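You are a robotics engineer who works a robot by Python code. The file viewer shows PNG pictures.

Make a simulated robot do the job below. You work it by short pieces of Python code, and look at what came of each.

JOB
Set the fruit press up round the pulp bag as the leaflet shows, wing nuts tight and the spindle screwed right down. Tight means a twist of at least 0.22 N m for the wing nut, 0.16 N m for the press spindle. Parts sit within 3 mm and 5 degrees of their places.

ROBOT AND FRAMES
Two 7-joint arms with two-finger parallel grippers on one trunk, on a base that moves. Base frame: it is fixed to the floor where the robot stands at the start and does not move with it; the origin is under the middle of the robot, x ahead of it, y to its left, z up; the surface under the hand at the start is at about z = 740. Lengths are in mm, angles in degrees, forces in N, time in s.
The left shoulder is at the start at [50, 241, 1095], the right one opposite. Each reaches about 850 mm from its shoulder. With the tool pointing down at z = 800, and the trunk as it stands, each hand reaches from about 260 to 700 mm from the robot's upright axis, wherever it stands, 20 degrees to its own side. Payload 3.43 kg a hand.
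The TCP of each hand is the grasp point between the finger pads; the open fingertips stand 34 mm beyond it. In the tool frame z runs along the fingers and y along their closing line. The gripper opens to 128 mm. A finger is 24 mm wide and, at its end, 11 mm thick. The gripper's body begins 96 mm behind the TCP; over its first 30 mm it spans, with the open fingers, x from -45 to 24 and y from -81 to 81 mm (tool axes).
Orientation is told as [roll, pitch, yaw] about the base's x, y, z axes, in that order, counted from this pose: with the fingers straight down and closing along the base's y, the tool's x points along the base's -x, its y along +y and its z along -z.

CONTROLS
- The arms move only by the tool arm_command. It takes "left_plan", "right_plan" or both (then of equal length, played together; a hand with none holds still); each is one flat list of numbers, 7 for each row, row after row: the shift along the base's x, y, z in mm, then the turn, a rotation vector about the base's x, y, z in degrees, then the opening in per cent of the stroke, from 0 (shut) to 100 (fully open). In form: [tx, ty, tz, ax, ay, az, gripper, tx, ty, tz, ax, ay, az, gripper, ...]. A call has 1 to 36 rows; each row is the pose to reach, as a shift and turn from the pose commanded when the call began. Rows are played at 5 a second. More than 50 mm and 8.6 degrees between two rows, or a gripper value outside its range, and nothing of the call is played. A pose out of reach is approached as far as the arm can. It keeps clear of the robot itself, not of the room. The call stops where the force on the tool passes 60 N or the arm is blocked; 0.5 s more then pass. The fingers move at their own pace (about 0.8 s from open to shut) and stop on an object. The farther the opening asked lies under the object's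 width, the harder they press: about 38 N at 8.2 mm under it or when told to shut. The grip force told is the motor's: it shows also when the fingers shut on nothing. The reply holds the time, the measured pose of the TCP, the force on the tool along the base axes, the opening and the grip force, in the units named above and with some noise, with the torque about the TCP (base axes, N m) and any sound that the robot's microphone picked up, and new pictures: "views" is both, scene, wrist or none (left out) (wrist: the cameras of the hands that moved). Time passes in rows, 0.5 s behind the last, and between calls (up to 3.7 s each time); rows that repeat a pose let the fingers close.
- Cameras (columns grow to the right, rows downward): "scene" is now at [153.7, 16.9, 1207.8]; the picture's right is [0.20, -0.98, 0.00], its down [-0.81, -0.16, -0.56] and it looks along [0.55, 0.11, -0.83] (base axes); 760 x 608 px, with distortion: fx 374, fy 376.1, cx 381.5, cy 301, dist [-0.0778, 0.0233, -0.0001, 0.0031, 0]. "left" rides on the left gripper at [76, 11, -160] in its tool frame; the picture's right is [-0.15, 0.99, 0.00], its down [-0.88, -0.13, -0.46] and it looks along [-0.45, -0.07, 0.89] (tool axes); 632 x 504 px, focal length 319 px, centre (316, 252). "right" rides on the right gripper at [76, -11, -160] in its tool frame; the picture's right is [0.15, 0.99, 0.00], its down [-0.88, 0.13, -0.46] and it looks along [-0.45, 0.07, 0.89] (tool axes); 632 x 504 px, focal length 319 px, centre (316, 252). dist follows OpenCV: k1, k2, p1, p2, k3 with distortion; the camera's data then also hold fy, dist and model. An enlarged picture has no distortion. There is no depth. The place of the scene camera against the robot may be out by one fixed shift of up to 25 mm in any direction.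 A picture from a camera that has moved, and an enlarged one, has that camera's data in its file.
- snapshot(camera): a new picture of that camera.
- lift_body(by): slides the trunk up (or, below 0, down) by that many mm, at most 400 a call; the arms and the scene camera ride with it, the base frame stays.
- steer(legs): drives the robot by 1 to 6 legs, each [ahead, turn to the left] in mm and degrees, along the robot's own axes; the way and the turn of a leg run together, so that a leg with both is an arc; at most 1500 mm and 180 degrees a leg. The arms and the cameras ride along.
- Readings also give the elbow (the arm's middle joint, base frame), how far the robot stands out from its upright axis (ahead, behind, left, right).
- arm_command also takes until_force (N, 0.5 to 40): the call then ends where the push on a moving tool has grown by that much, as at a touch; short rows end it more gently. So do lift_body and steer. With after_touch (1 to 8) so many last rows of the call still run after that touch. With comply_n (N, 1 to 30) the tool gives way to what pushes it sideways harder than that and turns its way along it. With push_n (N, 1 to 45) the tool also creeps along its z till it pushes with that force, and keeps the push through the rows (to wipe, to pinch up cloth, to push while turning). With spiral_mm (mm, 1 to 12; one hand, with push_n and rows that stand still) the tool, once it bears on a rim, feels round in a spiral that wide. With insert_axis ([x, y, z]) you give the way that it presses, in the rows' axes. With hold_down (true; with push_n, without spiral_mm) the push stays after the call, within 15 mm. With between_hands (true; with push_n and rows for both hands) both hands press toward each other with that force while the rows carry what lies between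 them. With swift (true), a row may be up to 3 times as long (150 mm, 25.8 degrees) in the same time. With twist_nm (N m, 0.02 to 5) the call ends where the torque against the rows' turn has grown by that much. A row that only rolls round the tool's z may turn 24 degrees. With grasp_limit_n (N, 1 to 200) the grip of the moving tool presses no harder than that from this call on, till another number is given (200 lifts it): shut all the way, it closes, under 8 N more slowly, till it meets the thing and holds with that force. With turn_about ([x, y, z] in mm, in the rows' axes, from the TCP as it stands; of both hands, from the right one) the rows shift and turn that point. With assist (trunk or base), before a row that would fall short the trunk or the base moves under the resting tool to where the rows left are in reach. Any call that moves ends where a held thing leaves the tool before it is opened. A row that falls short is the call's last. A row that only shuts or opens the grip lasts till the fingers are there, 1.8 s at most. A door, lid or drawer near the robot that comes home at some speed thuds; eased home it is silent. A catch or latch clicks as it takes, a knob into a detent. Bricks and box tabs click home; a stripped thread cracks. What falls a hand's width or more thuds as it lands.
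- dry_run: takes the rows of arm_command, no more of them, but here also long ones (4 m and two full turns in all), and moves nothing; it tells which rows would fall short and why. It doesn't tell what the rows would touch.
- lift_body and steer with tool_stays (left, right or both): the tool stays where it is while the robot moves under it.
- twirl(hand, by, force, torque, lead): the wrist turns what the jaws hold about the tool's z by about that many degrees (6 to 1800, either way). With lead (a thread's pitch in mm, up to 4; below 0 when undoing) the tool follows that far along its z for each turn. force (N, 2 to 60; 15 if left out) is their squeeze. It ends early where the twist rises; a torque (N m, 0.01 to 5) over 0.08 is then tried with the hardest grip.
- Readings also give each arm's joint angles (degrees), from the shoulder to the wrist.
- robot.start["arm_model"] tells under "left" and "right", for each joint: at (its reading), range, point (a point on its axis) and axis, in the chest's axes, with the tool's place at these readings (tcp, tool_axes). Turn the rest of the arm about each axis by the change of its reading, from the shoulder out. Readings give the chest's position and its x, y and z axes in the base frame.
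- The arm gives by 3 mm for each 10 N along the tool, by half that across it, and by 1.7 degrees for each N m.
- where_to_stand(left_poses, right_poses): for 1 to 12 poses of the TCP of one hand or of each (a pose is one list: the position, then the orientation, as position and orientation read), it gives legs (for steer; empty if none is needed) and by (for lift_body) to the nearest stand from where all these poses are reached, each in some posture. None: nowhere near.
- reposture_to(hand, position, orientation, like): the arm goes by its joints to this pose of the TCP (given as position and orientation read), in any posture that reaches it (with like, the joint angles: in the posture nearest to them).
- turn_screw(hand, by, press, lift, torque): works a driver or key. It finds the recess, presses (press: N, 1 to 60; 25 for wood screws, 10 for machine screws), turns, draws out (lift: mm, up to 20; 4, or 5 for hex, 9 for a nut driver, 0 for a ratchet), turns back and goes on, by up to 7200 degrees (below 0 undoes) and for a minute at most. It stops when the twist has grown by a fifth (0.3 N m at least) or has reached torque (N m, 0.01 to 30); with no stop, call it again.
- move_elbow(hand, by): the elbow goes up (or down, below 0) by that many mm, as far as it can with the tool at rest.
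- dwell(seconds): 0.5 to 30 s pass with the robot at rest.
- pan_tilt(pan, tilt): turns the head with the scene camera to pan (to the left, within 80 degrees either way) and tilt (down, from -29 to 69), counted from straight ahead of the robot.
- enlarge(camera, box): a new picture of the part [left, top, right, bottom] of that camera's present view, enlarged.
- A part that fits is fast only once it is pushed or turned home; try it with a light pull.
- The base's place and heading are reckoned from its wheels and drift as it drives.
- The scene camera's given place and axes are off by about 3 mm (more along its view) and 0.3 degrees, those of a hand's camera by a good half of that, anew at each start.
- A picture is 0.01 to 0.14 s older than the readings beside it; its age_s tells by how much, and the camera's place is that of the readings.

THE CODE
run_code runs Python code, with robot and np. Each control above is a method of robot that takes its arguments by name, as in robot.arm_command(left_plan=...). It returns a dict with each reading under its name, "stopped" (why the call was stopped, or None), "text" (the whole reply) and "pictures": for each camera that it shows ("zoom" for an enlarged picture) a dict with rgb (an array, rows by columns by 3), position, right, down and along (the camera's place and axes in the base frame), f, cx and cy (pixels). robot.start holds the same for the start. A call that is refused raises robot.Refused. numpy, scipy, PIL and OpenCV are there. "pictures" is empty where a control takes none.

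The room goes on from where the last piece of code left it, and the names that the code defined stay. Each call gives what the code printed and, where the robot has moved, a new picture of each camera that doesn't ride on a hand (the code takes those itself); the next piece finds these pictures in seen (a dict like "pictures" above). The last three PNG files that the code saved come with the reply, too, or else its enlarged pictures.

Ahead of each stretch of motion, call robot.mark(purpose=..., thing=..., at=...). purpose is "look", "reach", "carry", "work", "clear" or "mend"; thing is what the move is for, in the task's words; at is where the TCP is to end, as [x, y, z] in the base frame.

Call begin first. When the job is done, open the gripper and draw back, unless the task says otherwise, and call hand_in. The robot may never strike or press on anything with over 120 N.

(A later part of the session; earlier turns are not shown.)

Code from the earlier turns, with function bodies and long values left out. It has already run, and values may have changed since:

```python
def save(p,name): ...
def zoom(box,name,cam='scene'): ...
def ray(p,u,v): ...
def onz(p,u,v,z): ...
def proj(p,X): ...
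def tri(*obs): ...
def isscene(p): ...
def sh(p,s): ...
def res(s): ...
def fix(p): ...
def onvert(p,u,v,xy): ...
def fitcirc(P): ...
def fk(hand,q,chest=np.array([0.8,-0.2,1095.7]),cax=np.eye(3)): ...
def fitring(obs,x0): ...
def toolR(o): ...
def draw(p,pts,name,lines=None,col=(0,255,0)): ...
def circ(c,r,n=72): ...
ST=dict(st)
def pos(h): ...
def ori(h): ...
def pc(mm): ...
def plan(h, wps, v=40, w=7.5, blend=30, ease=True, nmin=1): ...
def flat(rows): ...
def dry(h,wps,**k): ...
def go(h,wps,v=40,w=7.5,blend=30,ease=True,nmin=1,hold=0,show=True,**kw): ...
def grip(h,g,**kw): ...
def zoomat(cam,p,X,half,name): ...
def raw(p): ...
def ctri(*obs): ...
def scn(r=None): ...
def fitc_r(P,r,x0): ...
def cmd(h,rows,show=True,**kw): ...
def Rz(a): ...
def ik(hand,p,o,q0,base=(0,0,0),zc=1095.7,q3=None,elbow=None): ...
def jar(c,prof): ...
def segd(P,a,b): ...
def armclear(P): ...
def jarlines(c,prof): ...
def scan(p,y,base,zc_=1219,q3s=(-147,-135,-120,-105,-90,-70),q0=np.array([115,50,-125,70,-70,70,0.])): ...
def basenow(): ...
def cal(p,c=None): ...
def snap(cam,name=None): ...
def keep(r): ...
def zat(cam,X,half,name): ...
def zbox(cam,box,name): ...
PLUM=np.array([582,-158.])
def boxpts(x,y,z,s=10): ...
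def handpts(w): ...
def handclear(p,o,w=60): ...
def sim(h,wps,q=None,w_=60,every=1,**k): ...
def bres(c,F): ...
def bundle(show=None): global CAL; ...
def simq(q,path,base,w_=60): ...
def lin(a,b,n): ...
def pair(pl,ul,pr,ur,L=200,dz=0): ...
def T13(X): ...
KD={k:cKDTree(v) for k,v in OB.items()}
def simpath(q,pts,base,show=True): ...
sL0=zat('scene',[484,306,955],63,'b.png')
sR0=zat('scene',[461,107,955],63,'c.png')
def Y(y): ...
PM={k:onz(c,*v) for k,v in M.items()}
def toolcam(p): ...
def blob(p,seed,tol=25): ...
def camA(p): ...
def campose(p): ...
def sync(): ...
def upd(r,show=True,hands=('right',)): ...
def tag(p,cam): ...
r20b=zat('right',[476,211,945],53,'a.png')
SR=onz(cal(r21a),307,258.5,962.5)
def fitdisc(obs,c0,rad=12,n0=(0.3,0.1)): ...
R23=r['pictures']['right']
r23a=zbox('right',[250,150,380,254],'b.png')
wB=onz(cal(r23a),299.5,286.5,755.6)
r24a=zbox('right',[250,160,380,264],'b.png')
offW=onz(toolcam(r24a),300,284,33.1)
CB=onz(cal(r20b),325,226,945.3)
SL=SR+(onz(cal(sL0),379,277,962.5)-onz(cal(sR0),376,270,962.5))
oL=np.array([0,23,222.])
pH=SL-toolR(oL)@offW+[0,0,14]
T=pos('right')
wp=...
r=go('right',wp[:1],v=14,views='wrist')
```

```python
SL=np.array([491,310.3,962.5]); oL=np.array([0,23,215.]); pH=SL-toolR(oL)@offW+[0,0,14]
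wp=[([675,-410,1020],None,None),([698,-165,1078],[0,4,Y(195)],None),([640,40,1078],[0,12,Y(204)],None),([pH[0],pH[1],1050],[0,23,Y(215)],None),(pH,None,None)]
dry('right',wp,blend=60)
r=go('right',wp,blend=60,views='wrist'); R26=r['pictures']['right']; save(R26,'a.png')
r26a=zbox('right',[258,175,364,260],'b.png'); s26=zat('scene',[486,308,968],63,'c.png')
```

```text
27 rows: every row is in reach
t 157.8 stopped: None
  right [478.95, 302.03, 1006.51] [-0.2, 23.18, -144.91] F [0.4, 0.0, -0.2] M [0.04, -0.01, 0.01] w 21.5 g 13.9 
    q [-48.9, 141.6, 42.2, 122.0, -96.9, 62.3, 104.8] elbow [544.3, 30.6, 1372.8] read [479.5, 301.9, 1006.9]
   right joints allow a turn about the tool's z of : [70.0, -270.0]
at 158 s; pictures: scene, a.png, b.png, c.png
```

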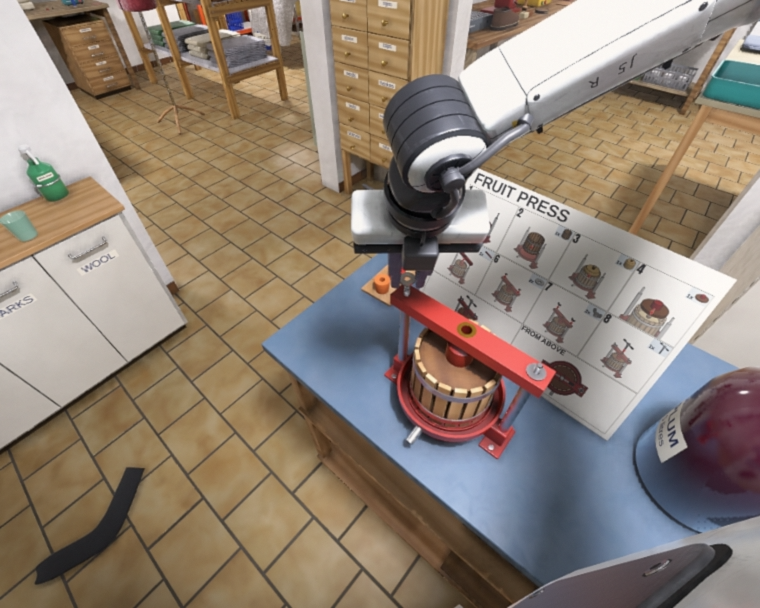

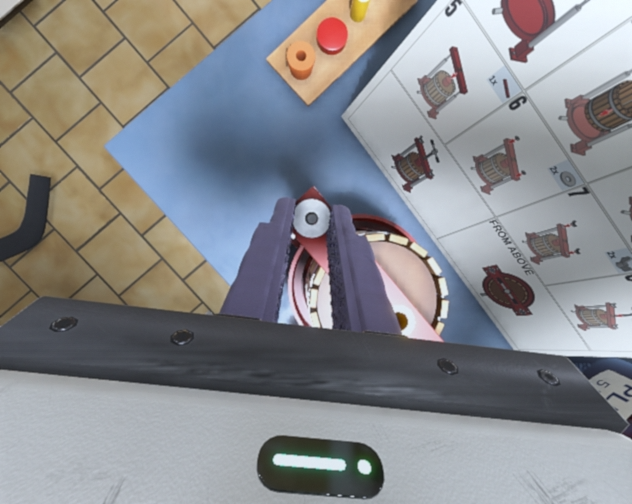

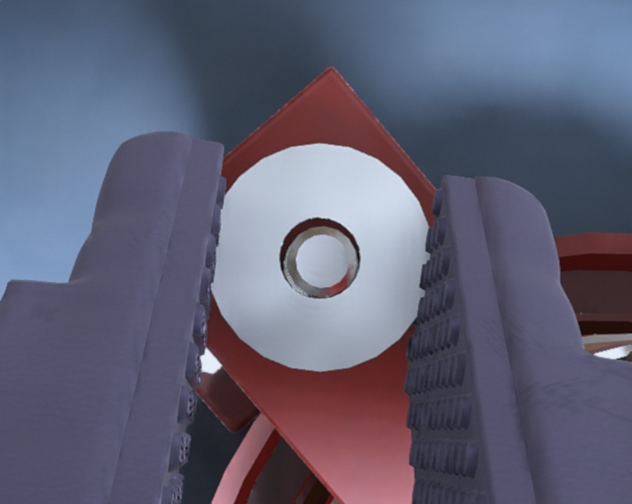

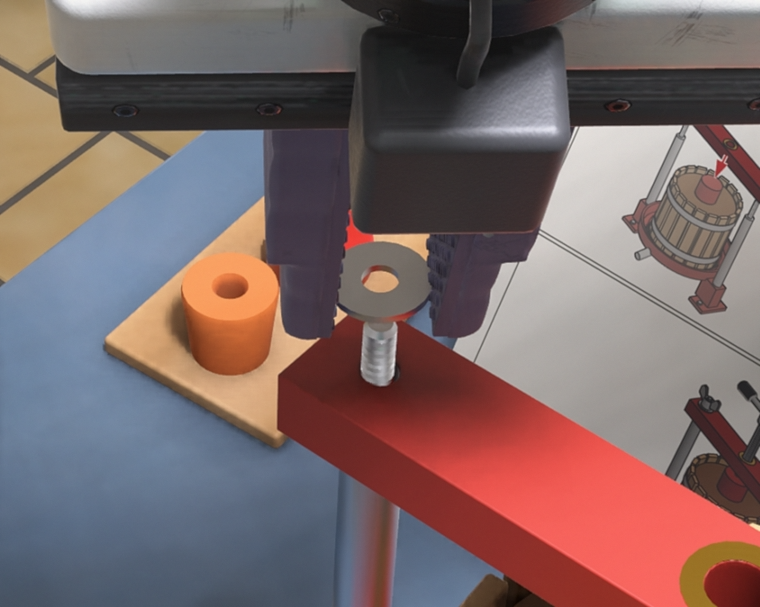

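```python
def held(off): return pos('right')+toolR(ori('right'))@off
SL=onz(cal(r26a),321.5,262,962.5); offW=onz(toolcam(r26a),320,258,33.1); d=SL-held(offW); print(SL,d)
r=cmd('right',[[d[0]*.6,d[1]*.6,-5,0,0,0,0],[d[0],d[1],-9.5,0,0,0,0]])
d=SL-held(offW); print(d); r27a=zbox('right',[258,175,364,260],'a.png')
if np.linalg.norm(d[:2])<1.6:
    r=cmd('right',[[d[0],d[1],-z,0,0,0,0] for z in (0.7,2,3.5,5,6.5,8.5,10.5,12.5,14,15.5)],until_force=3)
    print(SL-held(offW))
    r28a=zbox('right',[258,175,364,260],'b.png'); s28=zat('scene',[486,308,960],63,'c.png')
```

```text
[490.79 309.69 962.5 ] [  0.52  -0.55 -13.99]
t 158.7 stopped: None
  right [480.25, 302.29, 997.11] [-0.22, 23.18, -144.79] F [0.2, 0.1, -0.5] M [-0.01, 0.01, 0.01] w 21.5 g 14.0 
    q [-50.1, 141.8, 41.4, 122.0, -98.6, 61.3, 105.9] elbow [547.0, 31.9, 1369.0] read [480.4, 302.0, 996.6]
   right joints allow a turn about the tool's z of : [70.0, -270.0]
[-0.75 -0.84 -4.59]
t 161.3 stopped: stopped in row 10 (right hand): the force on the tool changed by as much as was asked; the commanded pose now lies on the row's line, as far along as the tool got
  right [479.58, 300.85, 983.93] [-0.1, 23.15, -144.75] F [0.8, 0.0, 1.0] M [0.0, 0.0, 0.02] w 21.5 g 14.0 
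    q [-51.6, 142.4, 40.6, 122.0, -100.7, 60.3, 107.7] elbow [546.4, 36.9, 1360.9] read [479.2, 301.2, 984.0]
   right joints allow a turn about the tool's z of : [60.0, -280.0]
[-0.1   0.65  8.6 ]
at 161 s; pictures: scene, a.png, b.png, c.png
```

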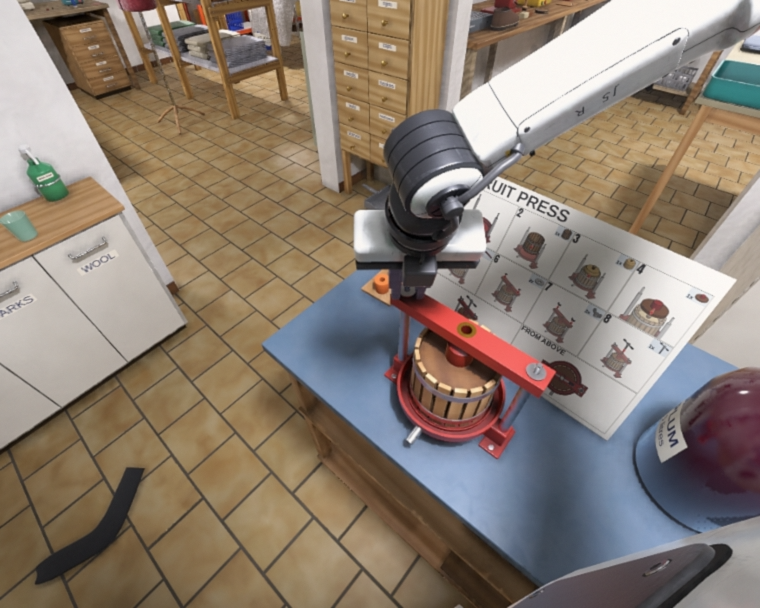

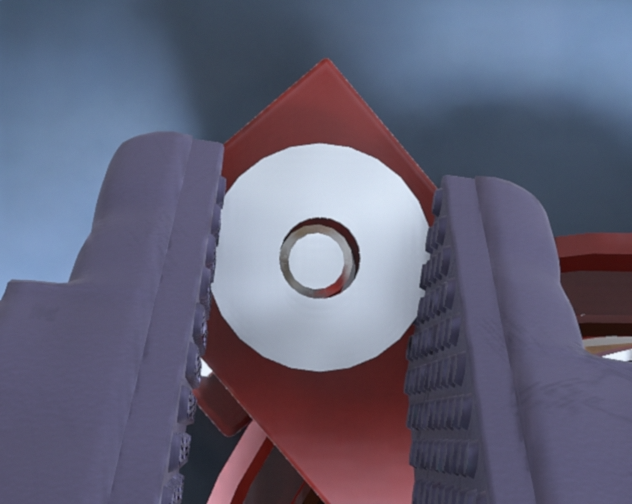

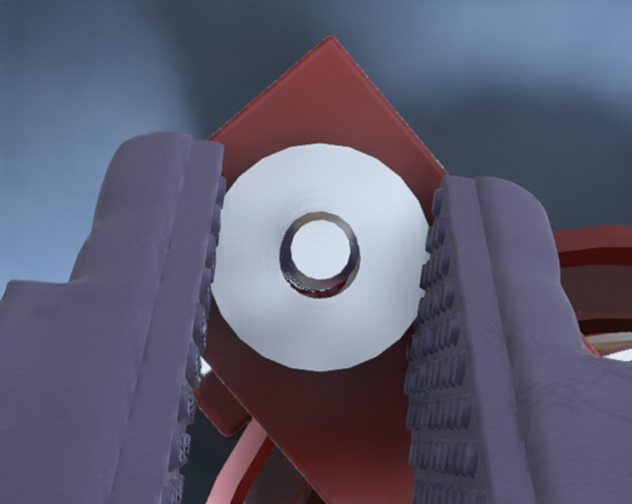

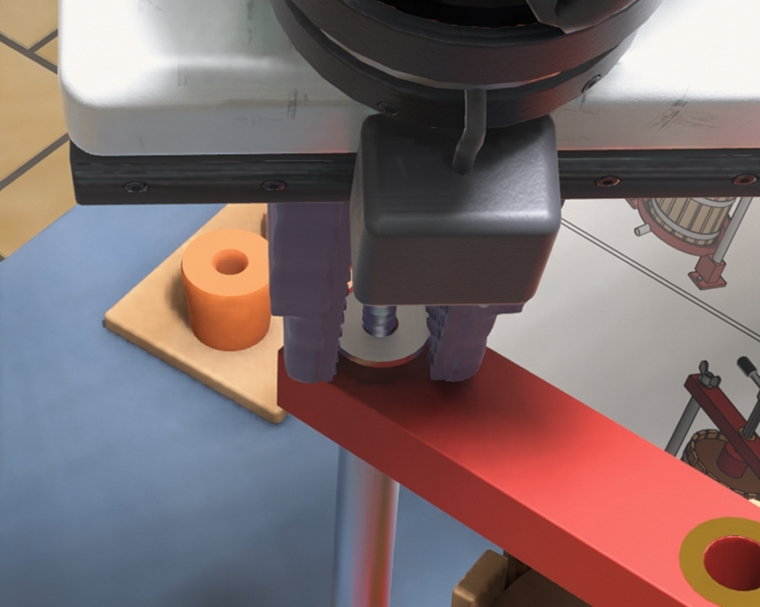

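```python
robot.mark(purpose='clear',thing='washer',at=[485,295,1050])
r=grip('right',pc(36))
n1=PM['n1']; T=pos('right')
robot.mark(purpose='reach',thing='wing nut',at=[685,-330,791])
wp=[(T+[0,0,70],None,None),([640,40,1078],[0,10,Y(200)],pc(54)),([700,-165,1075],[0,2,Y(188)],None),([688,-325,1010],[0,0,Y(178.4)],None),([n1[0],n1[1],826],None,None)]
sim('right',wp,blend=60,every=5)
r=go('right',wp,blend=60,views='wrist'); R29=r['pictures']['right']; save(R29,'a.png')
r29a=zbox('right',[250,150,380,254],'b.png'); s29=zat('scene',[486,308,960],63,'c.png')
```

```text
t 162.2 stopped: None
  right [479.58, 300.79, 983.94] [-0.08, 23.14, -144.75] F [-0.3, 0.2, 0.7] M [0.01, 0.0, 0.0] w 35.7 g 0.1 
    q [-51.6, 142.4, 40.6, 122.1, -100.7, 60.3, 107.7] elbow [546.4, 36.9, 1360.9] read [479.2, 301.2, 984.0]
   right_mean force : [-0.1, 0.08, 0.43]
   right joints allow a turn about the tool's z of : [60.0, -280.0]
[ 480.  301. 1000.   -0.   23. -145.] e 0 [-50 142  41 122 -98  62 105] [ 545   30 1370] ('plum', 222) ('leaf', 199)
[ 559.  172. 1066.   -0.   17. -152.] e 0 [-24 107  33 129 -89  84  82] [ 576 -150 1303] ('plum', 130) ('leaf', 144)
[ 652.   -2. 1077.   -0.    8. -162.] e 0 [-49  71  78 119 -96 115  53] [ 527 -256 1161] ('plum', 36) ('leaf', 52)
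[ 697. -194. 1062.    0.    2. -174.] e 8 [ -66   53   98  100 -101  115   25] [ 448 -323 1152] ('apple', 71) ('plum', 59)
[ 687. -327.  940.    0.    0. -182.] e 0 [ -62   41   87   85 -113  103    7] [ 393 -338 1115] ('apple', 44) ('spindle', 46)
[ 685. -330.  826.    0.    0. -182.] e 0 [ -54   38   72   77 -118   89    4] [ 385 -323 1076] ('apple', -10) ('plum', 23)
25 rows: right hand would fall short: row 14, 15, 16, 17 (row 14: joint 1, 6 at its end (1 is at the shoulder); short by 9.0 mm and 1.0 degrees; another posture of the arm reaches the last pose; with assist the robot looks for a place from which the rows are in reach)
t 165.4 stopped: None
  right [685.57, -104.8, 1077.92] [-0.47, 4.7, -168.79] F [-0.6, 0.1, 0.1] M [0.0, 0.0, 0.02] w 53.5 g 0.1 
    q [-66.5, 61.6, 96.1, 108.1, -95.6, 115.0, 37.9] elbow [483.9, -299.9, 1170.6] read [684.9, -104.8, 1077.2]
   right hand out of reach, approached as far as the arm can : row 14 (row 14: joint 1, 6 at its end (1 is at the shoulder); short by 10.0 mm and 1.0 degrees)
   right joints allow a turn about the tool's z of : [130.0, -210.0]
at 165 s; pictures: scene, a.png, b.png, c.png
```

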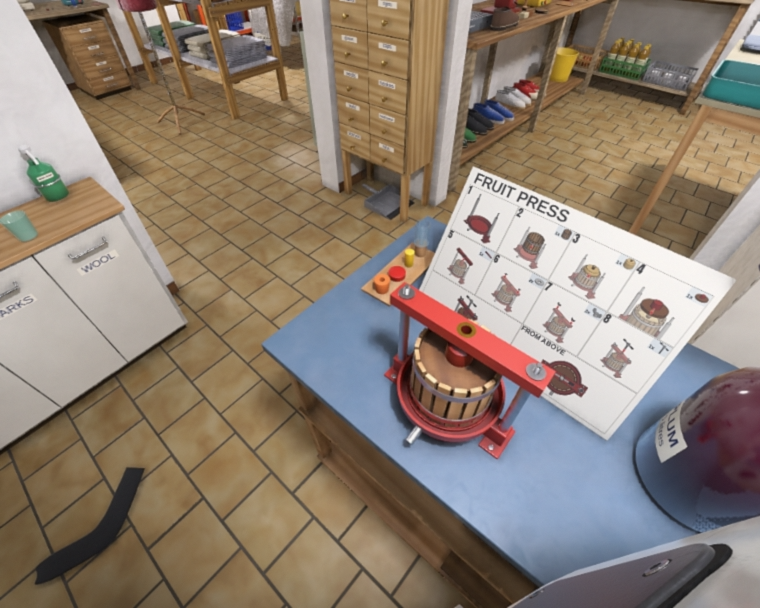

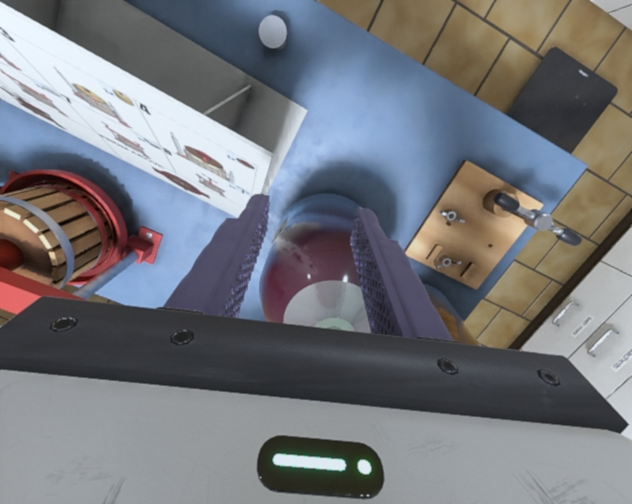

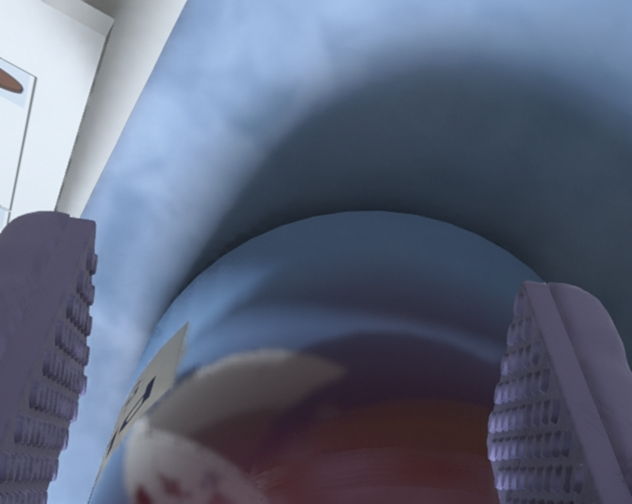

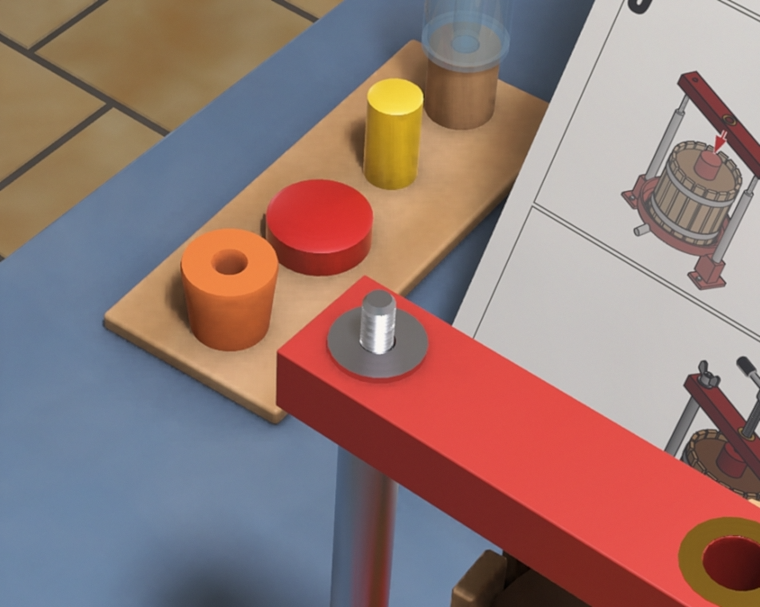

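```python
def handclearR(p,R,w=55):
    H=handpts(w)@R.T+p; return {k:round(float(t.query(H)[0].min())) for k,t in KD.items()}
def mn(d): return min((v,k) for k,v in d.items())
qa=np.array(ST['right_joint angles']); base,zc_=basenow()
for tgt,yaw in [([720,-200,1110],185),([705,-310,1100],179),([730,-280,1130],180)]:
    qb,P,e=ik('right',np.array(tgt),yaw,np.array([50,135,-70,90,-62,80,5.]),base,zc_); print(tgt,qb.round(),e)
    for t in np.linspace(0,1,11):
        P,tc,A=fk('right',qa+(qb-qa)*t,np.array([base[0],base[1],zc_]),Rz(base[2]).T); print('  ',round(t,2),tc.round(),A[:,2],P[3].round(),mn(armclear(P)),mn(handclearR(tc,A)))
print(onz(cal(R29),326,327,1000),onz(cal(R29),327,193,739), T13([*PLUM,0]))
```

```text
[720, -200, 1110] [ 44. 134. -63.  87. -59.  83.  16.] 2.759878308085628e-05
   0.0 [ 685. -105. 1077.] [ 0.08  0.02 -1.  ] [ 484. -301. 1169.] (71, 'plum') (42, 'leaf')
   0.1 [ 678.  -31. 1053.] [-0.02  0.08 -1.  ] [ 518. -268. 1163.] (38, 'plum') (13, 'leaf')
   0.2 [ 666.   28. 1042.] [-0.09  0.08 -0.99] [ 545. -235. 1172.] (26, 'plum') (23, 'leaf')
   0.3 [ 656.   67. 1040.] [-0.12  0.05 -0.99] [ 564. -208. 1194.] (35, 'plum') (33, 'leaf')
   0.4 [ 654.   85. 1044.] [-0.12 -0.01 -0.99] [ 574. -189. 1225.] (62, 'plum') (38, 'leaf')
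   0.5 [ 663.   83. 1053.] [-0.09 -0.06 -0.99] [ 575. -181. 1262.] (95, 'plum') (35, 'leaf')
   0.6 [ 681.   61. 1066.] [-0.06 -0.1  -0.99] [ 564. -185. 1300.] (128, 'plum') (29, 'leaf')
   0.7 [ 703.   20. 1084.] [-0.03 -0.13 -0.99] [ 544. -200. 1334.] (158, 'plum') (44, 'leaf')
   0.8 [ 723.  -40. 1102.] [-0.01 -0.12 -0.99] [ 515. -225. 1359.] (183, 'plum') (58, 'leaf')
   0.9 [ 730. -116. 1114.] [-0.01 -0.08 -1.  ] [ 478. -257. 1372.] (197, 'plum') (73, 'leaf')
   1.0 [ 720. -200. 1110.] [ 0.  0. -1.] [ 435. -292. 1371.] (199, 'plum') (104, 'plum')
[705, -310, 1100] [ 52. 139. -76.  79. -60.  84.   5.] 2.5507519859883614e-05
   0.0 [ 685. -105. 1077.] [ 0.08  0.02 -1.  ] [ 484. -301. 1169.] (71, 'plum') (42, 'leaf')
   0.1 [ 680.  -30. 1050.] [-0.03  0.07 -1.  ] [ 520. -265. 1163.] (36, 'plum') (9, 'leaf')
   0.2 [ 670.   28. 1038.] [-0.1   0.07 -0.99] [ 548. -231. 1174.] (25, 'plum') (17, 'leaf')
   0.3 [ 665.   63. 1036.] [-0.13  0.02 -0.99] [ 567. -203. 1199.] (38, 'plum') (23, 'leaf')
   0.4 [ 670.   75. 1041.] [-0.11 -0.05 -0.99] [ 575. -186. 1234.] (70, 'plum') (23, 'leaf')
   0.5 [ 687.   63. 1054.] [-0.08 -0.11 -0.99] [ 572. -181. 1274.] (105, 'plum') (14, 'leaf')
   0.6 [ 712.   27. 1073.] [-0.04 -0.15 -0.99] [ 558. -190. 1313.] (139, 'plum') (32, 'leaf')
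   0.7 [ 736.  -33. 1096.] [-0.01 -0.17 -0.99] [ 533. -211. 1345.] (169, 'plum') (50, 'leaf')
   0.8 [ 750. -114. 1116.] [-0.   -0.15 -0.99] [ 497. -242. 1366.] (194, 'plum') (76, 'leaf')
   0.9 [ 741. -211. 1121.] [ 0.   -0.09 -1.  ] [ 454. -278. 1371.] (205, 'plum') (119, 'plum')
   1.0 [ 705. -310. 1100.] [ 0. -0. -1.] [ 405. -315. 1359.] (215, 'plum') (115, 'plum')
[730, -280, 1130] [ 46. 135. -68.  74. -59.  88.   7.] 5.154611574094048e-05
   0.0 [ 685. -105. 1077.] [ 0.08  0.02 -1.  ] [ 484. -301. 1169.] (71, 'plum') (42, 'leaf')
   0.1 [ 680.  -35. 1050.] [-0.04  0.07 -1.  ] [ 518. -267. 1162.] (37, 'plum') (9, 'leaf')
   0.2 [ 672.   19. 1038.] [-0.12  0.07 -0.99] [ 545. -234. 1172.] (25, 'plum') (16, 'leaf')
   0.3 [ 668.   55. 1036.] [-0.15  0.03 -0.99] [ 565. -207. 1194.] (35, 'plum') (21, 'leaf')
   0.4 [ 672.   69. 1041.] [-0.15 -0.03 -0.99] [ 575. -189. 1226.] (63, 'plum') (21, 'leaf')
   0.5 [ 688.   61. 1053.] [-0.13 -0.09 -0.99] [ 574. -181. 1263.] (96, 'plum') (13, 'leaf')
   0.6 [ 711.   32. 1072.] [-0.09 -0.13 -0.99] [ 563. -186. 1301.] (129, 'plum') (31, 'leaf')
   0.7 [ 736.  -19. 1097.] [-0.06 -0.14 -0.99] [ 543. -203. 1334.] (159, 'plum') (52, 'leaf')
   0.8 [ 754.  -92. 1121.] [-0.04 -0.13 -0.99] [ 512. -229. 1359.] (184, 'plum') (79, 'leaf')
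   0.9 [ 754. -182. 1135.] [-0.02 -0.08 -1.  ] [ 474. -263. 1370.] (205, 'plum') (126, 'leaf')
   1.0 [ 730. -280. 1130.] [ 0. -0. -1.] [ 430. -298. 1366.] (221, 'plum') (134, 'plum')
[ 585.59 -153.5  1000.  ] [ 651.06 -139.98  739.  ] [ 580.42 -164.79    0.  ]
at 165 s; pictures: none, as the robot has not moved
```

```python
for tgt in ([770,20,1130],[720,70,1135]):
    sim('right',[(tgt,[0,0,Y(188)],None)],v=20)
```

```text
[ 690.  -99. 1080.   -0.    4. -169.] e 1 [-66  63  96 107 -96 115  39] [ 490 -296 1170] ('plum', 69) ('leaf', 43)
[ 698.  -86. 1086.   -0.    4. -169.] e 2 [-66  66  95 105 -96 115  40] [ 502 -287 1176] ('plum', 67) ('leaf', 47)
[ 709.  -71. 1092.   -0.    3. -170.] e 2 [-66  70  95 101 -95 115  41] [ 516 -274 1184] ('plum', 65) ('leaf', 52)
[ 719.  -55. 1099.   -0.    3. -170.] e 3 [-66  74  94  98 -95 115  42] [ 530 -260 1192] ('plum', 62) ('leaf', 58)
[ 729.  -40. 1105.   -0.    2. -170.] e 3 [-66  78  94  94 -95 115  43] [ 542 -245 1201] ('plum', 60) ('leaf', 64)
[ 740.  -24. 1111.   -0.    2. -171.] e 4 [-66  82  94  90 -95 115  43] [ 553 -229 1209] ('plum', 59) ('leaf', 71)
[ 750.   -9. 1118.   -0.    1. -171.] e 4 [-66  86  93  85 -95 115  43] [ 563 -212 1218] ('plum', 59) ('leaf', 78)
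[ 760.    6. 1124.   -0.    1. -172.] e 4 [-66  89  93  81 -95 115  43] [ 572 -195 1226] ('plum', 63) ('leaf', 84)
[ 767.   15. 1128.   -0.    0. -172.] e 0 [-44  93  70  77 -94 115  42] [ 577 -182 1238] ('plum', 74) ('leaf', 89)
[ 770.   20. 1130.    0.    0. -172.] e 0 [-45  94  69  75 -94 114  42] [ 579 -177 1243] ('plum', 78) ('leaf', 92)
10 rows: right hand would fall short: row 8 (row 8: joint 1, 6 at its end (1 is at the shoulder); short by 9.0 mm and 1.0 degrees; another posture of the arm reaches the last pose; with assist the robot looks for a place from which the rows are in reach)
[ 687.  -98. 1080.   -0.    5. -169.] e 1 [-66  63  96 108 -95 115  39] [ 489 -297 1170] ('plum', 69) ('leaf', 43)
[ 690.  -84. 1085.   -0.    4. -169.] e 2 [-66  65  95 107 -95 115  41] [ 499 -289 1175] ('plum', 67) ('leaf', 47)
[ 693.  -67. 1090.   -0.    4. -169.] e 3 [-66  68  95 106 -94 115  44] [ 511 -279 1181] ('plum', 65) ('leaf', 51)
[ 697.  -49. 1096.   -0.    3. -170.] e 3 [-66  72  94 104 -93 115  46] [ 523 -267 1188] ('plum', 63) ('leaf', 57)
[ 700.  -32. 1102.   -0.    3. -170.] e 3 [-66  75  94 102 -93 115  48] [ 534 -255 1195] ('plum', 61) ('leaf', 62)
[ 703.  -15. 1107.   -0.    2. -170.] e 4 [-66  78  94 100 -92 115  50] [ 544 -241 1202] ('plum', 60) ('leaf', 67)
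[ 707.    3. 1113.   -0.    2. -171.] e 4 [-66  82  93  98 -91 115  52] [ 554 -227 1210] ('plum', 58) ('leaf', 73)
[ 710.   20. 1119.   -0.    1. -171.] e 3 [-66  85  93  95 -91 115  53] [ 563 -213 1217] ('plum', 59) ('leaf', 78)
[ 714.   37. 1124.   -0.    1. -171.] e 3 [-66  89  92  92 -90 115  54] [ 571 -197 1225] ('plum', 62) ('leaf', 84)
[ 717.   54. 1130.   -0.    0. -172.] e 0 [-48  93  74  89 -89 115  55] [ 577 -181 1237] ('plum', 73) ('leaf', 89)
[ 719.   65. 1133.   -0.    0. -172.] e 0 [-49  95  73  87 -88 114  56] [ 580 -172 1245] ('plum', 79) ('leaf', 93)
[ 720.   70. 1135.    0.    0. -172.] e 0 [-49  96  73  86 -88 114  56] [ 582 -167 1248] ('plum', 83) ('leaf', 95)
12 rows: right hand would fall short: row 10 (row 10: joint 1, 6 at its end (1 is at the shoulder); short by 18.0 mm and 1.0 degrees; another posture of the arm reaches the last pose; with assist the robot looks for a place from which the rows are in reach)
at 165 s; pictures: scene
```

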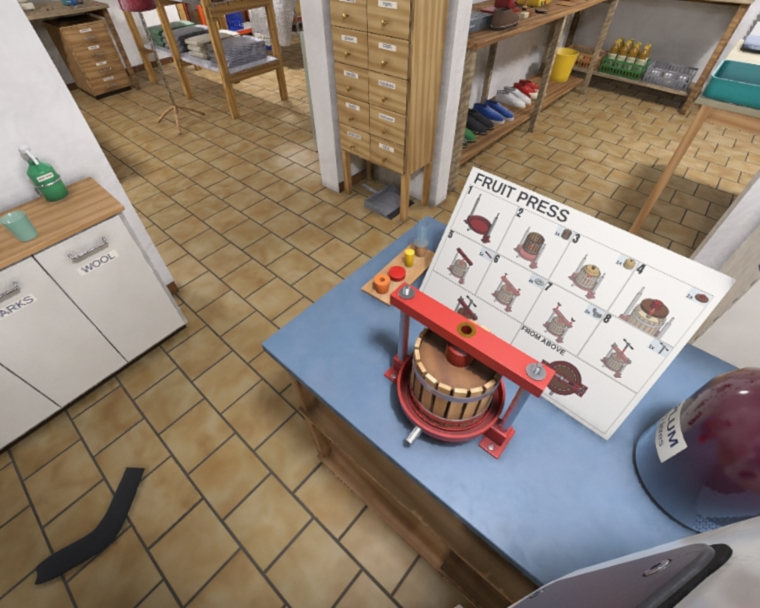

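```python
for tgt,pt in (([790,10,1105],5),([790,20,1110],8),([790,15,1095],2)):
    sim('right',[(tgt,[0,pt,Y(188)],None)],v=22)
```

```text
[ 691.  -99. 1079.   -0.    5. -169.] e 0 [-66  63  96 107 -96 115  38] [ 490 -296 1170] ('plum', 69) ('leaf', 42)
[ 701.  -88. 1082.   -0.    5. -169.] e 0 [-66  66  95 105 -96 114  39] [ 501 -287 1176] ('plum', 66) ('leaf', 43)
[ 714.  -74. 1085.   -0.    5. -170.] e 0 [-66  69  94 101 -97 114  40] [ 514 -276 1183] ('plum', 64) ('leaf', 45)
[ 727.  -59. 1089.   -0.    5. -170.] e 0 [-66  73  93  98 -97 113  41] [ 527 -263 1190] ('plum', 61) ('leaf', 48)
[ 740.  -45. 1092.   -0.    5. -170.] e 0 [-66  76  92  94 -97 112  41] [ 538 -250 1197] ('plum', 60) ('leaf', 51)
[ 753.  -31. 1095.   -0.    5. -171.] e 0 [-66  80  91  91 -98 111  41] [ 548 -236 1205] ('plum', 58) ('leaf', 56)
[ 766.  -17. 1099.   -0.    5. -171.] e 0 [-66  83  91  87 -98 110  41] [ 558 -221 1212] ('plum', 57) ('leaf', 62)
[ 778.   -3. 1102.   -0.    5. -172.] e 0 [-66  87  90  82 -98 110  41] [ 566 -206 1219] ('plum', 59) ('leaf', 69)
[ 786.    6. 1104.   -0.    5. -172.] e 0 [-66  89  89  80 -98 109  40] [ 571 -196 1224] ('plum', 62) ('leaf', 74)
[ 790.   10. 1105.    0.    5. -172.] e 0 [-66  90  89  78 -98 109  40] [ 574 -191 1227] ('plum', 64) ('leaf', 77)
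10 rows: every row is in reach
[ 691.  -99. 1080.   -0.    5. -169.] e 0 [-66  63  96 107 -96 115  39] [ 490 -296 1170] ('plum', 69) ('leaf', 42)
[ 701.  -86. 1083.   -0.    5. -169.] e 0 [-66  66  95 105 -96 114  40] [ 501 -287 1176] ('plum', 66) ('leaf', 44)
[ 714.  -71. 1087.   -0.    6. -170.] e 0 [-66  69  94 102 -97 113  41] [ 514 -276 1183] ('plum', 64) ('leaf', 46)
[ 727.  -55. 1091.   -0.    6. -170.] e 0 [-66  73  93  99 -97 112  42] [ 526 -263 1190] ('plum', 62) ('leaf', 49)
[ 740.  -40. 1095.   -0.    6. -170.] e 0 [-66  76  93  96 -98 111  42] [ 538 -250 1197] ('plum', 60) ('leaf', 53)
[ 753.  -24. 1099.   -0.    7. -171.] e 0 [-66  80  92  93 -98 110  43] [ 548 -236 1205] ('plum', 58) ('leaf', 59)
[ 766.   -9. 1103.   -0.    7. -171.] e 0 [-66  83  91  89 -99 109  43] [ 558 -221 1212] ('plum', 57) ('leaf', 65)
[ 778.    6. 1106.   -0.    8. -172.] e 0 [-66  87  90  85 -99 108  43] [ 566 -207 1219] ('plum', 59) ('leaf', 73)
[ 786.   15. 1109.   -0.    8. -172.] e 0 [ -66   89   90   82 -100  108   43] [ 571 -197 1224] ('plum', 62) ('leaf', 78)
[ 790.   20. 1110.    0.    8. -172.] e 0 [ -66   90   90   81 -100  107   42] [ 573 -191 1227] ('plum', 63) ('leaf', 81)
10 rows: every row is in reach
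[ 691.  -99. 1079.   -0.    5. -169.] e 0 [-66  63  95 107 -96 115  38] [ 491 -296 1170] ('plum', 69) ('leaf', 41)
[ 701.  -87. 1080.   -0.    4. -169.] e 0 [-66  66  94 104 -96 114  39] [ 502 -287 1176] ('plum', 66) ('leaf', 42)
[ 714.  -72. 1083.   -0.    4. -170.] e 0 [-66  70  93 101 -96 114  40] [ 516 -274 1183] ('plum', 62) ('leaf', 42)
[ 727.  -57. 1085.   -0.    4. -170.] e 0 [-66  73  92  97 -96 113  41] [ 529 -261 1191] ('plum', 60) ('leaf', 44)
[ 740.  -42. 1087.   -0.    3. -170.] e 0 [-66  77  91  93 -97 112  41] [ 540 -247 1199] ('plum', 58) ('leaf', 46)
[ 753.  -28. 1089.   -0.    3. -171.] e 0 [-66  81  90  89 -97 111  41] [ 551 -231 1206] ('plum', 57) ('leaf', 49)
[ 766.  -13. 1091.   -0.    3. -171.] e 0 [-66  85  89  84 -97 110  41] [ 561 -215 1214] ('plum', 57) ('leaf', 55)
[ 778.    1. 1093.   -0.    2. -172.] e 0 [-66  88  88  80 -96 109  40] [ 570 -199 1222] ('plum', 60) ('leaf', 61)
[ 786.   10. 1094.   -0.    2. -172.] e 0 [-66  91  87  76 -96 109  40] [ 575 -188 1227] ('plum', 64) ('leaf', 66)
[ 790.   15. 1095.    0.    2. -172.] e 0 [-66  92  87  74 -96 108  39] [ 577 -182 1230] ('plum', 66) ('leaf', 68)
10 rows: every row is in reach
at 165 s; pictures: scene
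```

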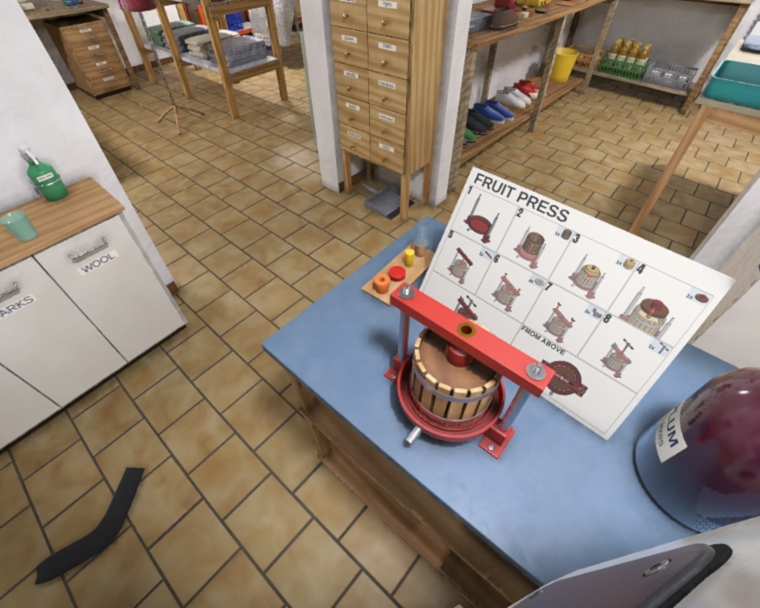

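```python
def check(h,wps,amin=15,hmin=10,ignore=(),**k):
    rows,W=plan(h,wps,**k); base,zc_=basenow(); q=np.array(ST[h+'_joint angles'],float); ma=mh=(999,'');me=0
    for x in W:
        q,P,e=ik(h,x[:3],x[3:6],q,base,zc_); me=max(me,e)
        ma=min(ma,mn(armclear(P))); mh=min(mh,mn({k_:v for k_,v in handclear(x[:3],x[3:6],max(x[6]*1.28,ST[h+'_gripper_width'])).items() if k_ not in ignore}))
    txt=robot.dry_run(**{h+'_plan':flat(rows)})['text']
    ok=txt=='every row is in reach' and ma[0]>=amin and mh[0]>=hmin
    print('OK' if ok else 'NOT OK',len(rows),'rows',txt,'e',round(me,1),'arm',ma,'hand',mh,'end q',q.round(),P[3].round()); return ok
robot.mark(purpose='mend',thing='wing nut',at=[790,40,1098])
wp=[([790,40,1098],[0,2,Y(188)],None)]
if check('right',wp,v=25):
    r=go('right',wp,v=25)
    r=upd(robot.move_elbow(hand='right',by=130))
wp=[([720,-165,1075],[0,1,Y(183)],pc(54)),([688,-325,1010],[0,0,Y(178.4)],None),([n1[0],n1[1],826],None,None)]
sim('right',wp,blend=60,every=3)
```

```text
OK 10 rows every row is in reach e 0.0 arm (57, 'plum') hand (41, 'leaf') end q [-66.  96.  85.  73. -95. 108.  41.] [ 583. -165. 1237.]
t 167.9 stopped: None
  right [787.85, 38.71, 1092.69] [0.21, 1.75, -171.98] F [0.0, -0.9, -1.0] M [-0.01, -0.02, -0.03] w 53.5 g 0.0 
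    q [-47.4, 95.3, 63.7, 73.8, -92.4, 105.4, 41.9] elbow [580.4, -169.8, 1243.2] read [787.3, 39.3, 1093.6]
   right joints allow a turn about the tool's z of : [130.0, -210.0]
t 170.1 stopped: None
  right [787.73, 39.71, 1091.94] [0.09, 1.94, -171.98] F [0.2, -0.2, -0.9] M [0.02, 0.03, -0.03] w 53.5 g 0.1 
    q [-8.9, 121.1, -12.1, 74.0, -55.0, 78.5, 34.2] elbow [549.4, -149.5, 1370.1] read [787.4, 39.0, 1093.2]
[ 783.   25. 1091.    0.    2. -172.] e 0 [ -4 121 -16  77 -56  78  34] [ 543 -162 1370] ('plum', 183) ('leaf', 60)
[ 748.  -81. 1082.    0.    1. -175.] e 0 [ 21 128 -47  89 -53  72  28] [ 490 -228 1391] ('plum', 188) ('leaf', 44)
[ 715. -194. 1062.    0.    1. -178.] e 0 [ 35 137 -70  93 -52  68  17] [ 437 -272 1395] ('plum', 165) ('plum', 77)
[ 693. -301. 1013.    0.    0. -181.] e 0 [ 45 138 -89  88 -53  64   5] [ 417 -303 1370] ('plum', 155) ('plum', 69)
[ 686. -328.  901.    0.    0. -182.] e 0 [  54  129 -107   83  -55   51    2] [ 446 -314 1317] ('plum', 114) ('spindle', 27)
[ 685. -330.  826.    0.    0. -182.] e 0 [  63  121 -122   78  -54   43    0] [ 473 -309 1274] ('plum', 96) ('plum', 23)
16 rows: every row is in reach
at 170 s; pictures: scene
```

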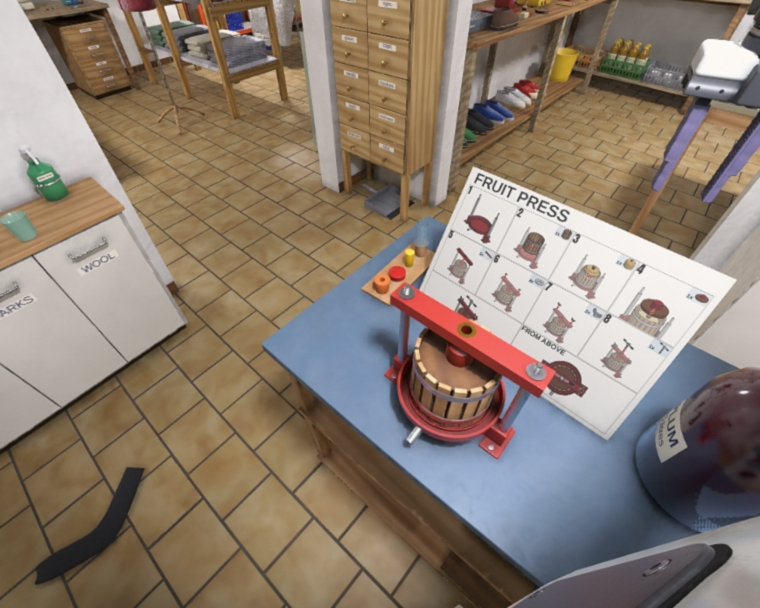

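```python
robot.mark(purpose='reach',thing='wing nut',at=[685,-330,791])
if check('right',wp,blend=60):
    r=go('right',wp,blend=60,views='wrist'); R29=r['pictures']['right']; save(R29,'a.png')
    r29a=zbox('right',[250,150,380,254],'b.png'); r29b=zat('right',PM['n2'],53,'c.png')
```

```text
OK 16 rows every row is in reach e 0.0 arm (96, 'plum') hand (23, 'plum') end q [  63.  121. -122.   78.  -54.   43.    0.] [ 473. -309. 1274.]
t 173.8 stopped: None
  right [685.8, -328.87, 827.01] [0.22, -0.35, 178.26] F [-0.3, 1.1, -0.5] M [0.01, -0.01, 0.04] w 53.5 g 0.0 
    q [63.4, 120.7, -121.3, 77.2, -55.0, 44.1, 1.0] elbow [472.8, -308.2, 1272.5] read [685.5, -329.9, 827.1]
   right joints allow a turn about the tool's z of : [230.0, -180.0]
at 174 s; pictures: scene, a.png, b.png, c.png
```

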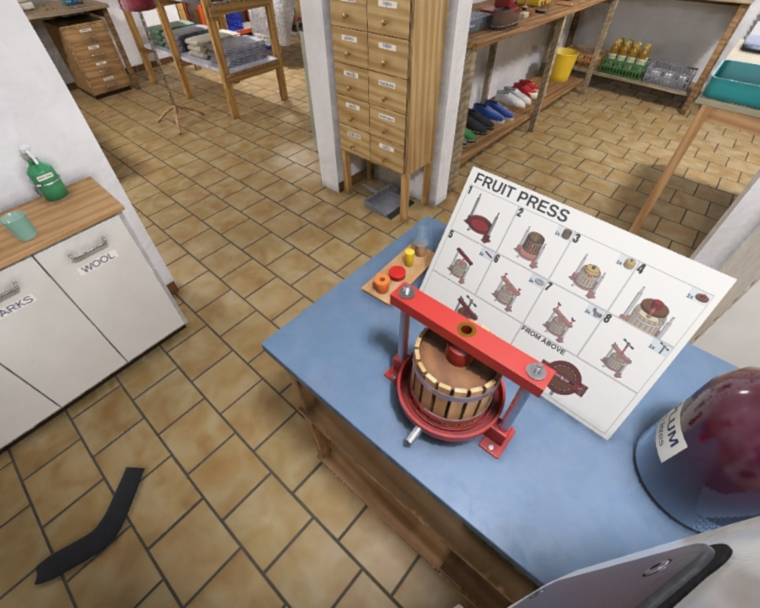

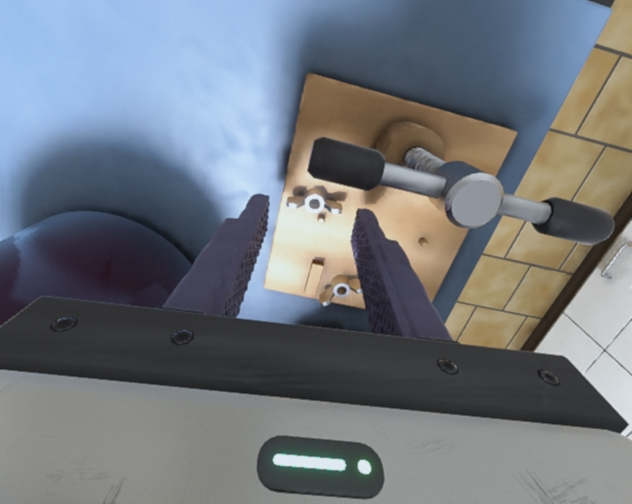

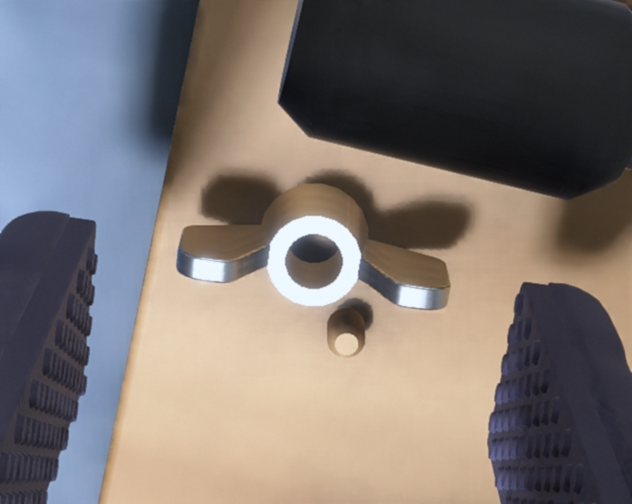

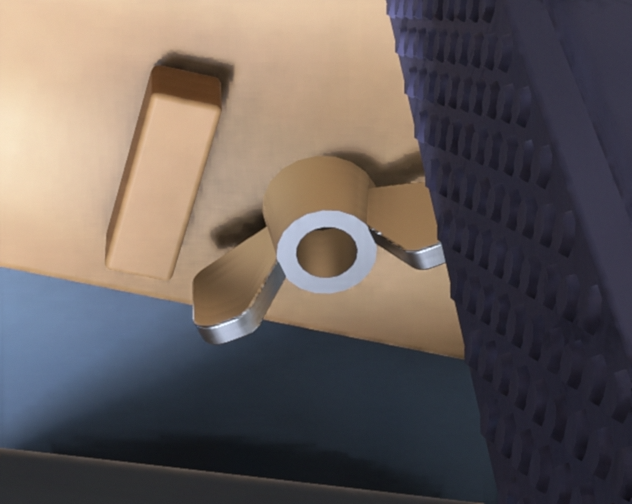

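```python
c=cal(r29a); n1=onz(c,314,261,762); wa,wb=onz(c,208,269,771.5),onz(c,418,297,771.5); az=np.degrees(np.arctan2(*(wa-wb)[1::-1])); print(n1,(wa+wb)/2,az,'base edge',onz(c,315,183,749.3),'hole',np.linalg.norm(onz(c,286,261,762)-onz(c,343,261,762)))
c=cal(r29b); n2=onz(c,327,252,762); wa,wb=onz(c,226,332,771.5),onz(c,430,256,771.5); az2=np.degrees(np.arctan2(*(wa-wb)[1::-1])); print(n2,az2)
wp=[([n1[0],n1[1],792.5],[0,0,Y(az+90)],pc(50))]
if check('right',wp,v=8):
    r=go('right',wp,v=8,until_force=4)
    if not r['stopped']:
        r=grip('right',0,grasp_limit_n=20,views='wrist'); save(r['pictures']['right'],'a.png')
    r30a=zbox('right',[250,170,380,274],'b.png')
```

```text
[ 685.64 -330.88  762.  ] [ 685.56 -330.82  771.5 ] 88.71654647460181 base edge [ 693.82 -330.07  749.3 ] hole 8.502204044738598
[ 613.49 -362.11  762.  ] 121.41788079293484
OK 7 rows every row is in reach e 0.0 arm (85, 'apple') hand (21, 'plum') end q [  70.  117. -131.   73.  -53.   40.   -2.] [ 483. -304. 1249.]
t 175.8 stopped: None
  right [685.14, -332.64, 792.35] [-0.14, 0.1, 178.73] F [0.3, -0.4, 0.6] M [0.02, 0.0, 0.02] w 50.7 g 0.1 
    q [71.6, 118.0, -130.7, 73.3, -54.5, 41.2, -1.2] elbow [476.9, -308.1, 1248.3] read [685.5, -333.3, 793.2]
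   right joints allow a turn about the tool's z of : [220.0, -180.0]
t 177.1 stopped: None
  right [685.13, -332.36, 792.35] [-0.14, 0.09, 178.75] F [0.2, 0.3, 0.3] M [0.0, 0.01, -0.01] w 39.3 g 18.1 
    q [71.6, 118.0, -130.6, 73.3, -54.5, 41.2, -1.2] elbow [476.9, -308.1, 1248.3] read [685.5, -333.1, 793.2]
   right_mean force : [0.04, 0.1, -0.08]
   right joints allow a turn about the tool's z of : [220.0, -180.0]
at 177 s; pictures: scene, a.png, b.png
```

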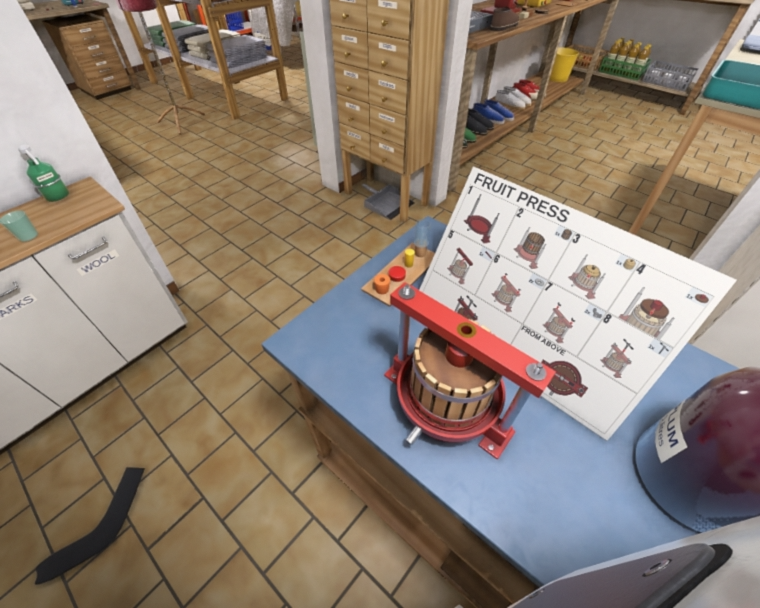

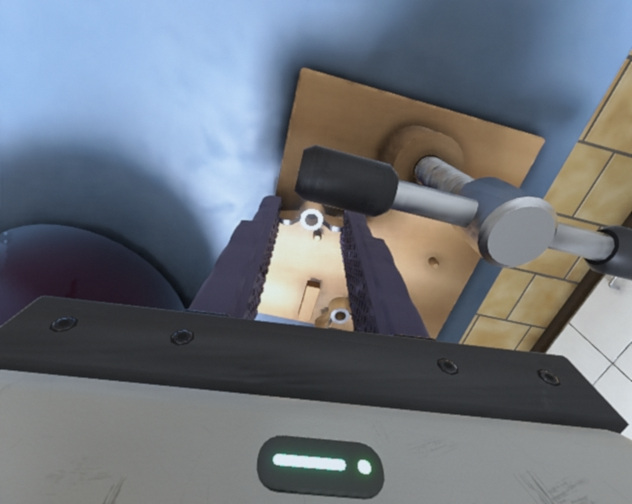

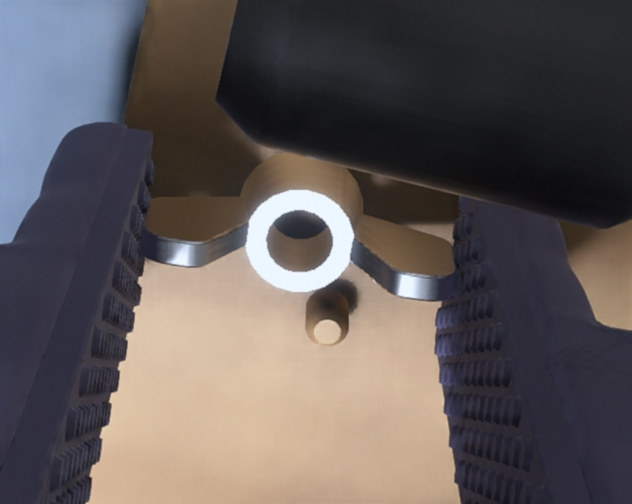

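```python
offN=onz(toolcam(r30a),300,240.5,30.35); print(offN); offNb=offN+[0,0,12.7]
T=pos('right'); y0=ori('right')[2]; yE=y0+((30-y0)%360)
pH=SL-toolR([0,0,30])@offNb+[0,0,9]
robot.mark(purpose='carry',thing='wing nut',at=[float(pH[0]),float(pH[1]),1004.])
r=go('right',[(T+[0,0,50],None,None)],v=20); r31a=zbox('right',[250,170,380,274],'a.png')
wp=[([690,-325,1020],[0,0,y0+12],None),([700,-165,1085],[0,0,y0+60],None),([640,40,1085],[0,0,y0+120],None),([pH[0],pH[1],1060],[0,0,yE-5],None),(pH,[0,0,yE],None)]
if abs(ST['right_gripper_width']-39.3)<1 and check('right',wp,blend=60,w=8.3):
    r=go('right',wp,blend=60,w=8.3,views='wrist')
    r32a=zbox('right',[258,175,364,260],'b.png'); s32=zat('scene',[486,308,970],63,'c.png'); print(SL-held(offNb))
```

```text
[ 1.36 -0.09 30.35]
t 178.6 stopped: None
  right [683.59, -331.0, 844.28] [-0.12, -0.0, 178.82] F [0.8, -0.7, 0.2] M [0.03, 0.0, 0.03] w 39.3 g 18.7 
    q [62.7, 123.3, -118.7, 78.7, -56.3, 45.7, 0.6] elbow [460.9, -313.4, 1282.7] read [684.4, -332.5, 843.8]
   right joints allow a turn about the tool's z of : [230.0, -180.0]
OK 31 rows every row is in reach e 0.0 arm (105, 'plum') hand (26, 'spindle') end q [ -51.  143.   40.   99.  -61.   65. -106.] [ 542.   38. 1368.]
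t 185.2 stopped: None
  right [492.89, 310.38, 1012.84] [-0.14, 0.33, 29.65] F [-0.5, 0.2, 0.3] M [0.0, -0.01, -0.02] w 39.3 g 18.9 
    q [-52.2, 141.8, 42.4, 99.3, -62.2, 66.6, -104.7] elbow [547.7, 36.3, 1360.1] read [491.1, 308.8, 1011.6]
   right joints allow a turn about the tool's z of : [280.0, -70.0]
[-0.8   0.27 -7.3 ]
at 185 s; pictures: scene, a.png, b.png, c.png
```

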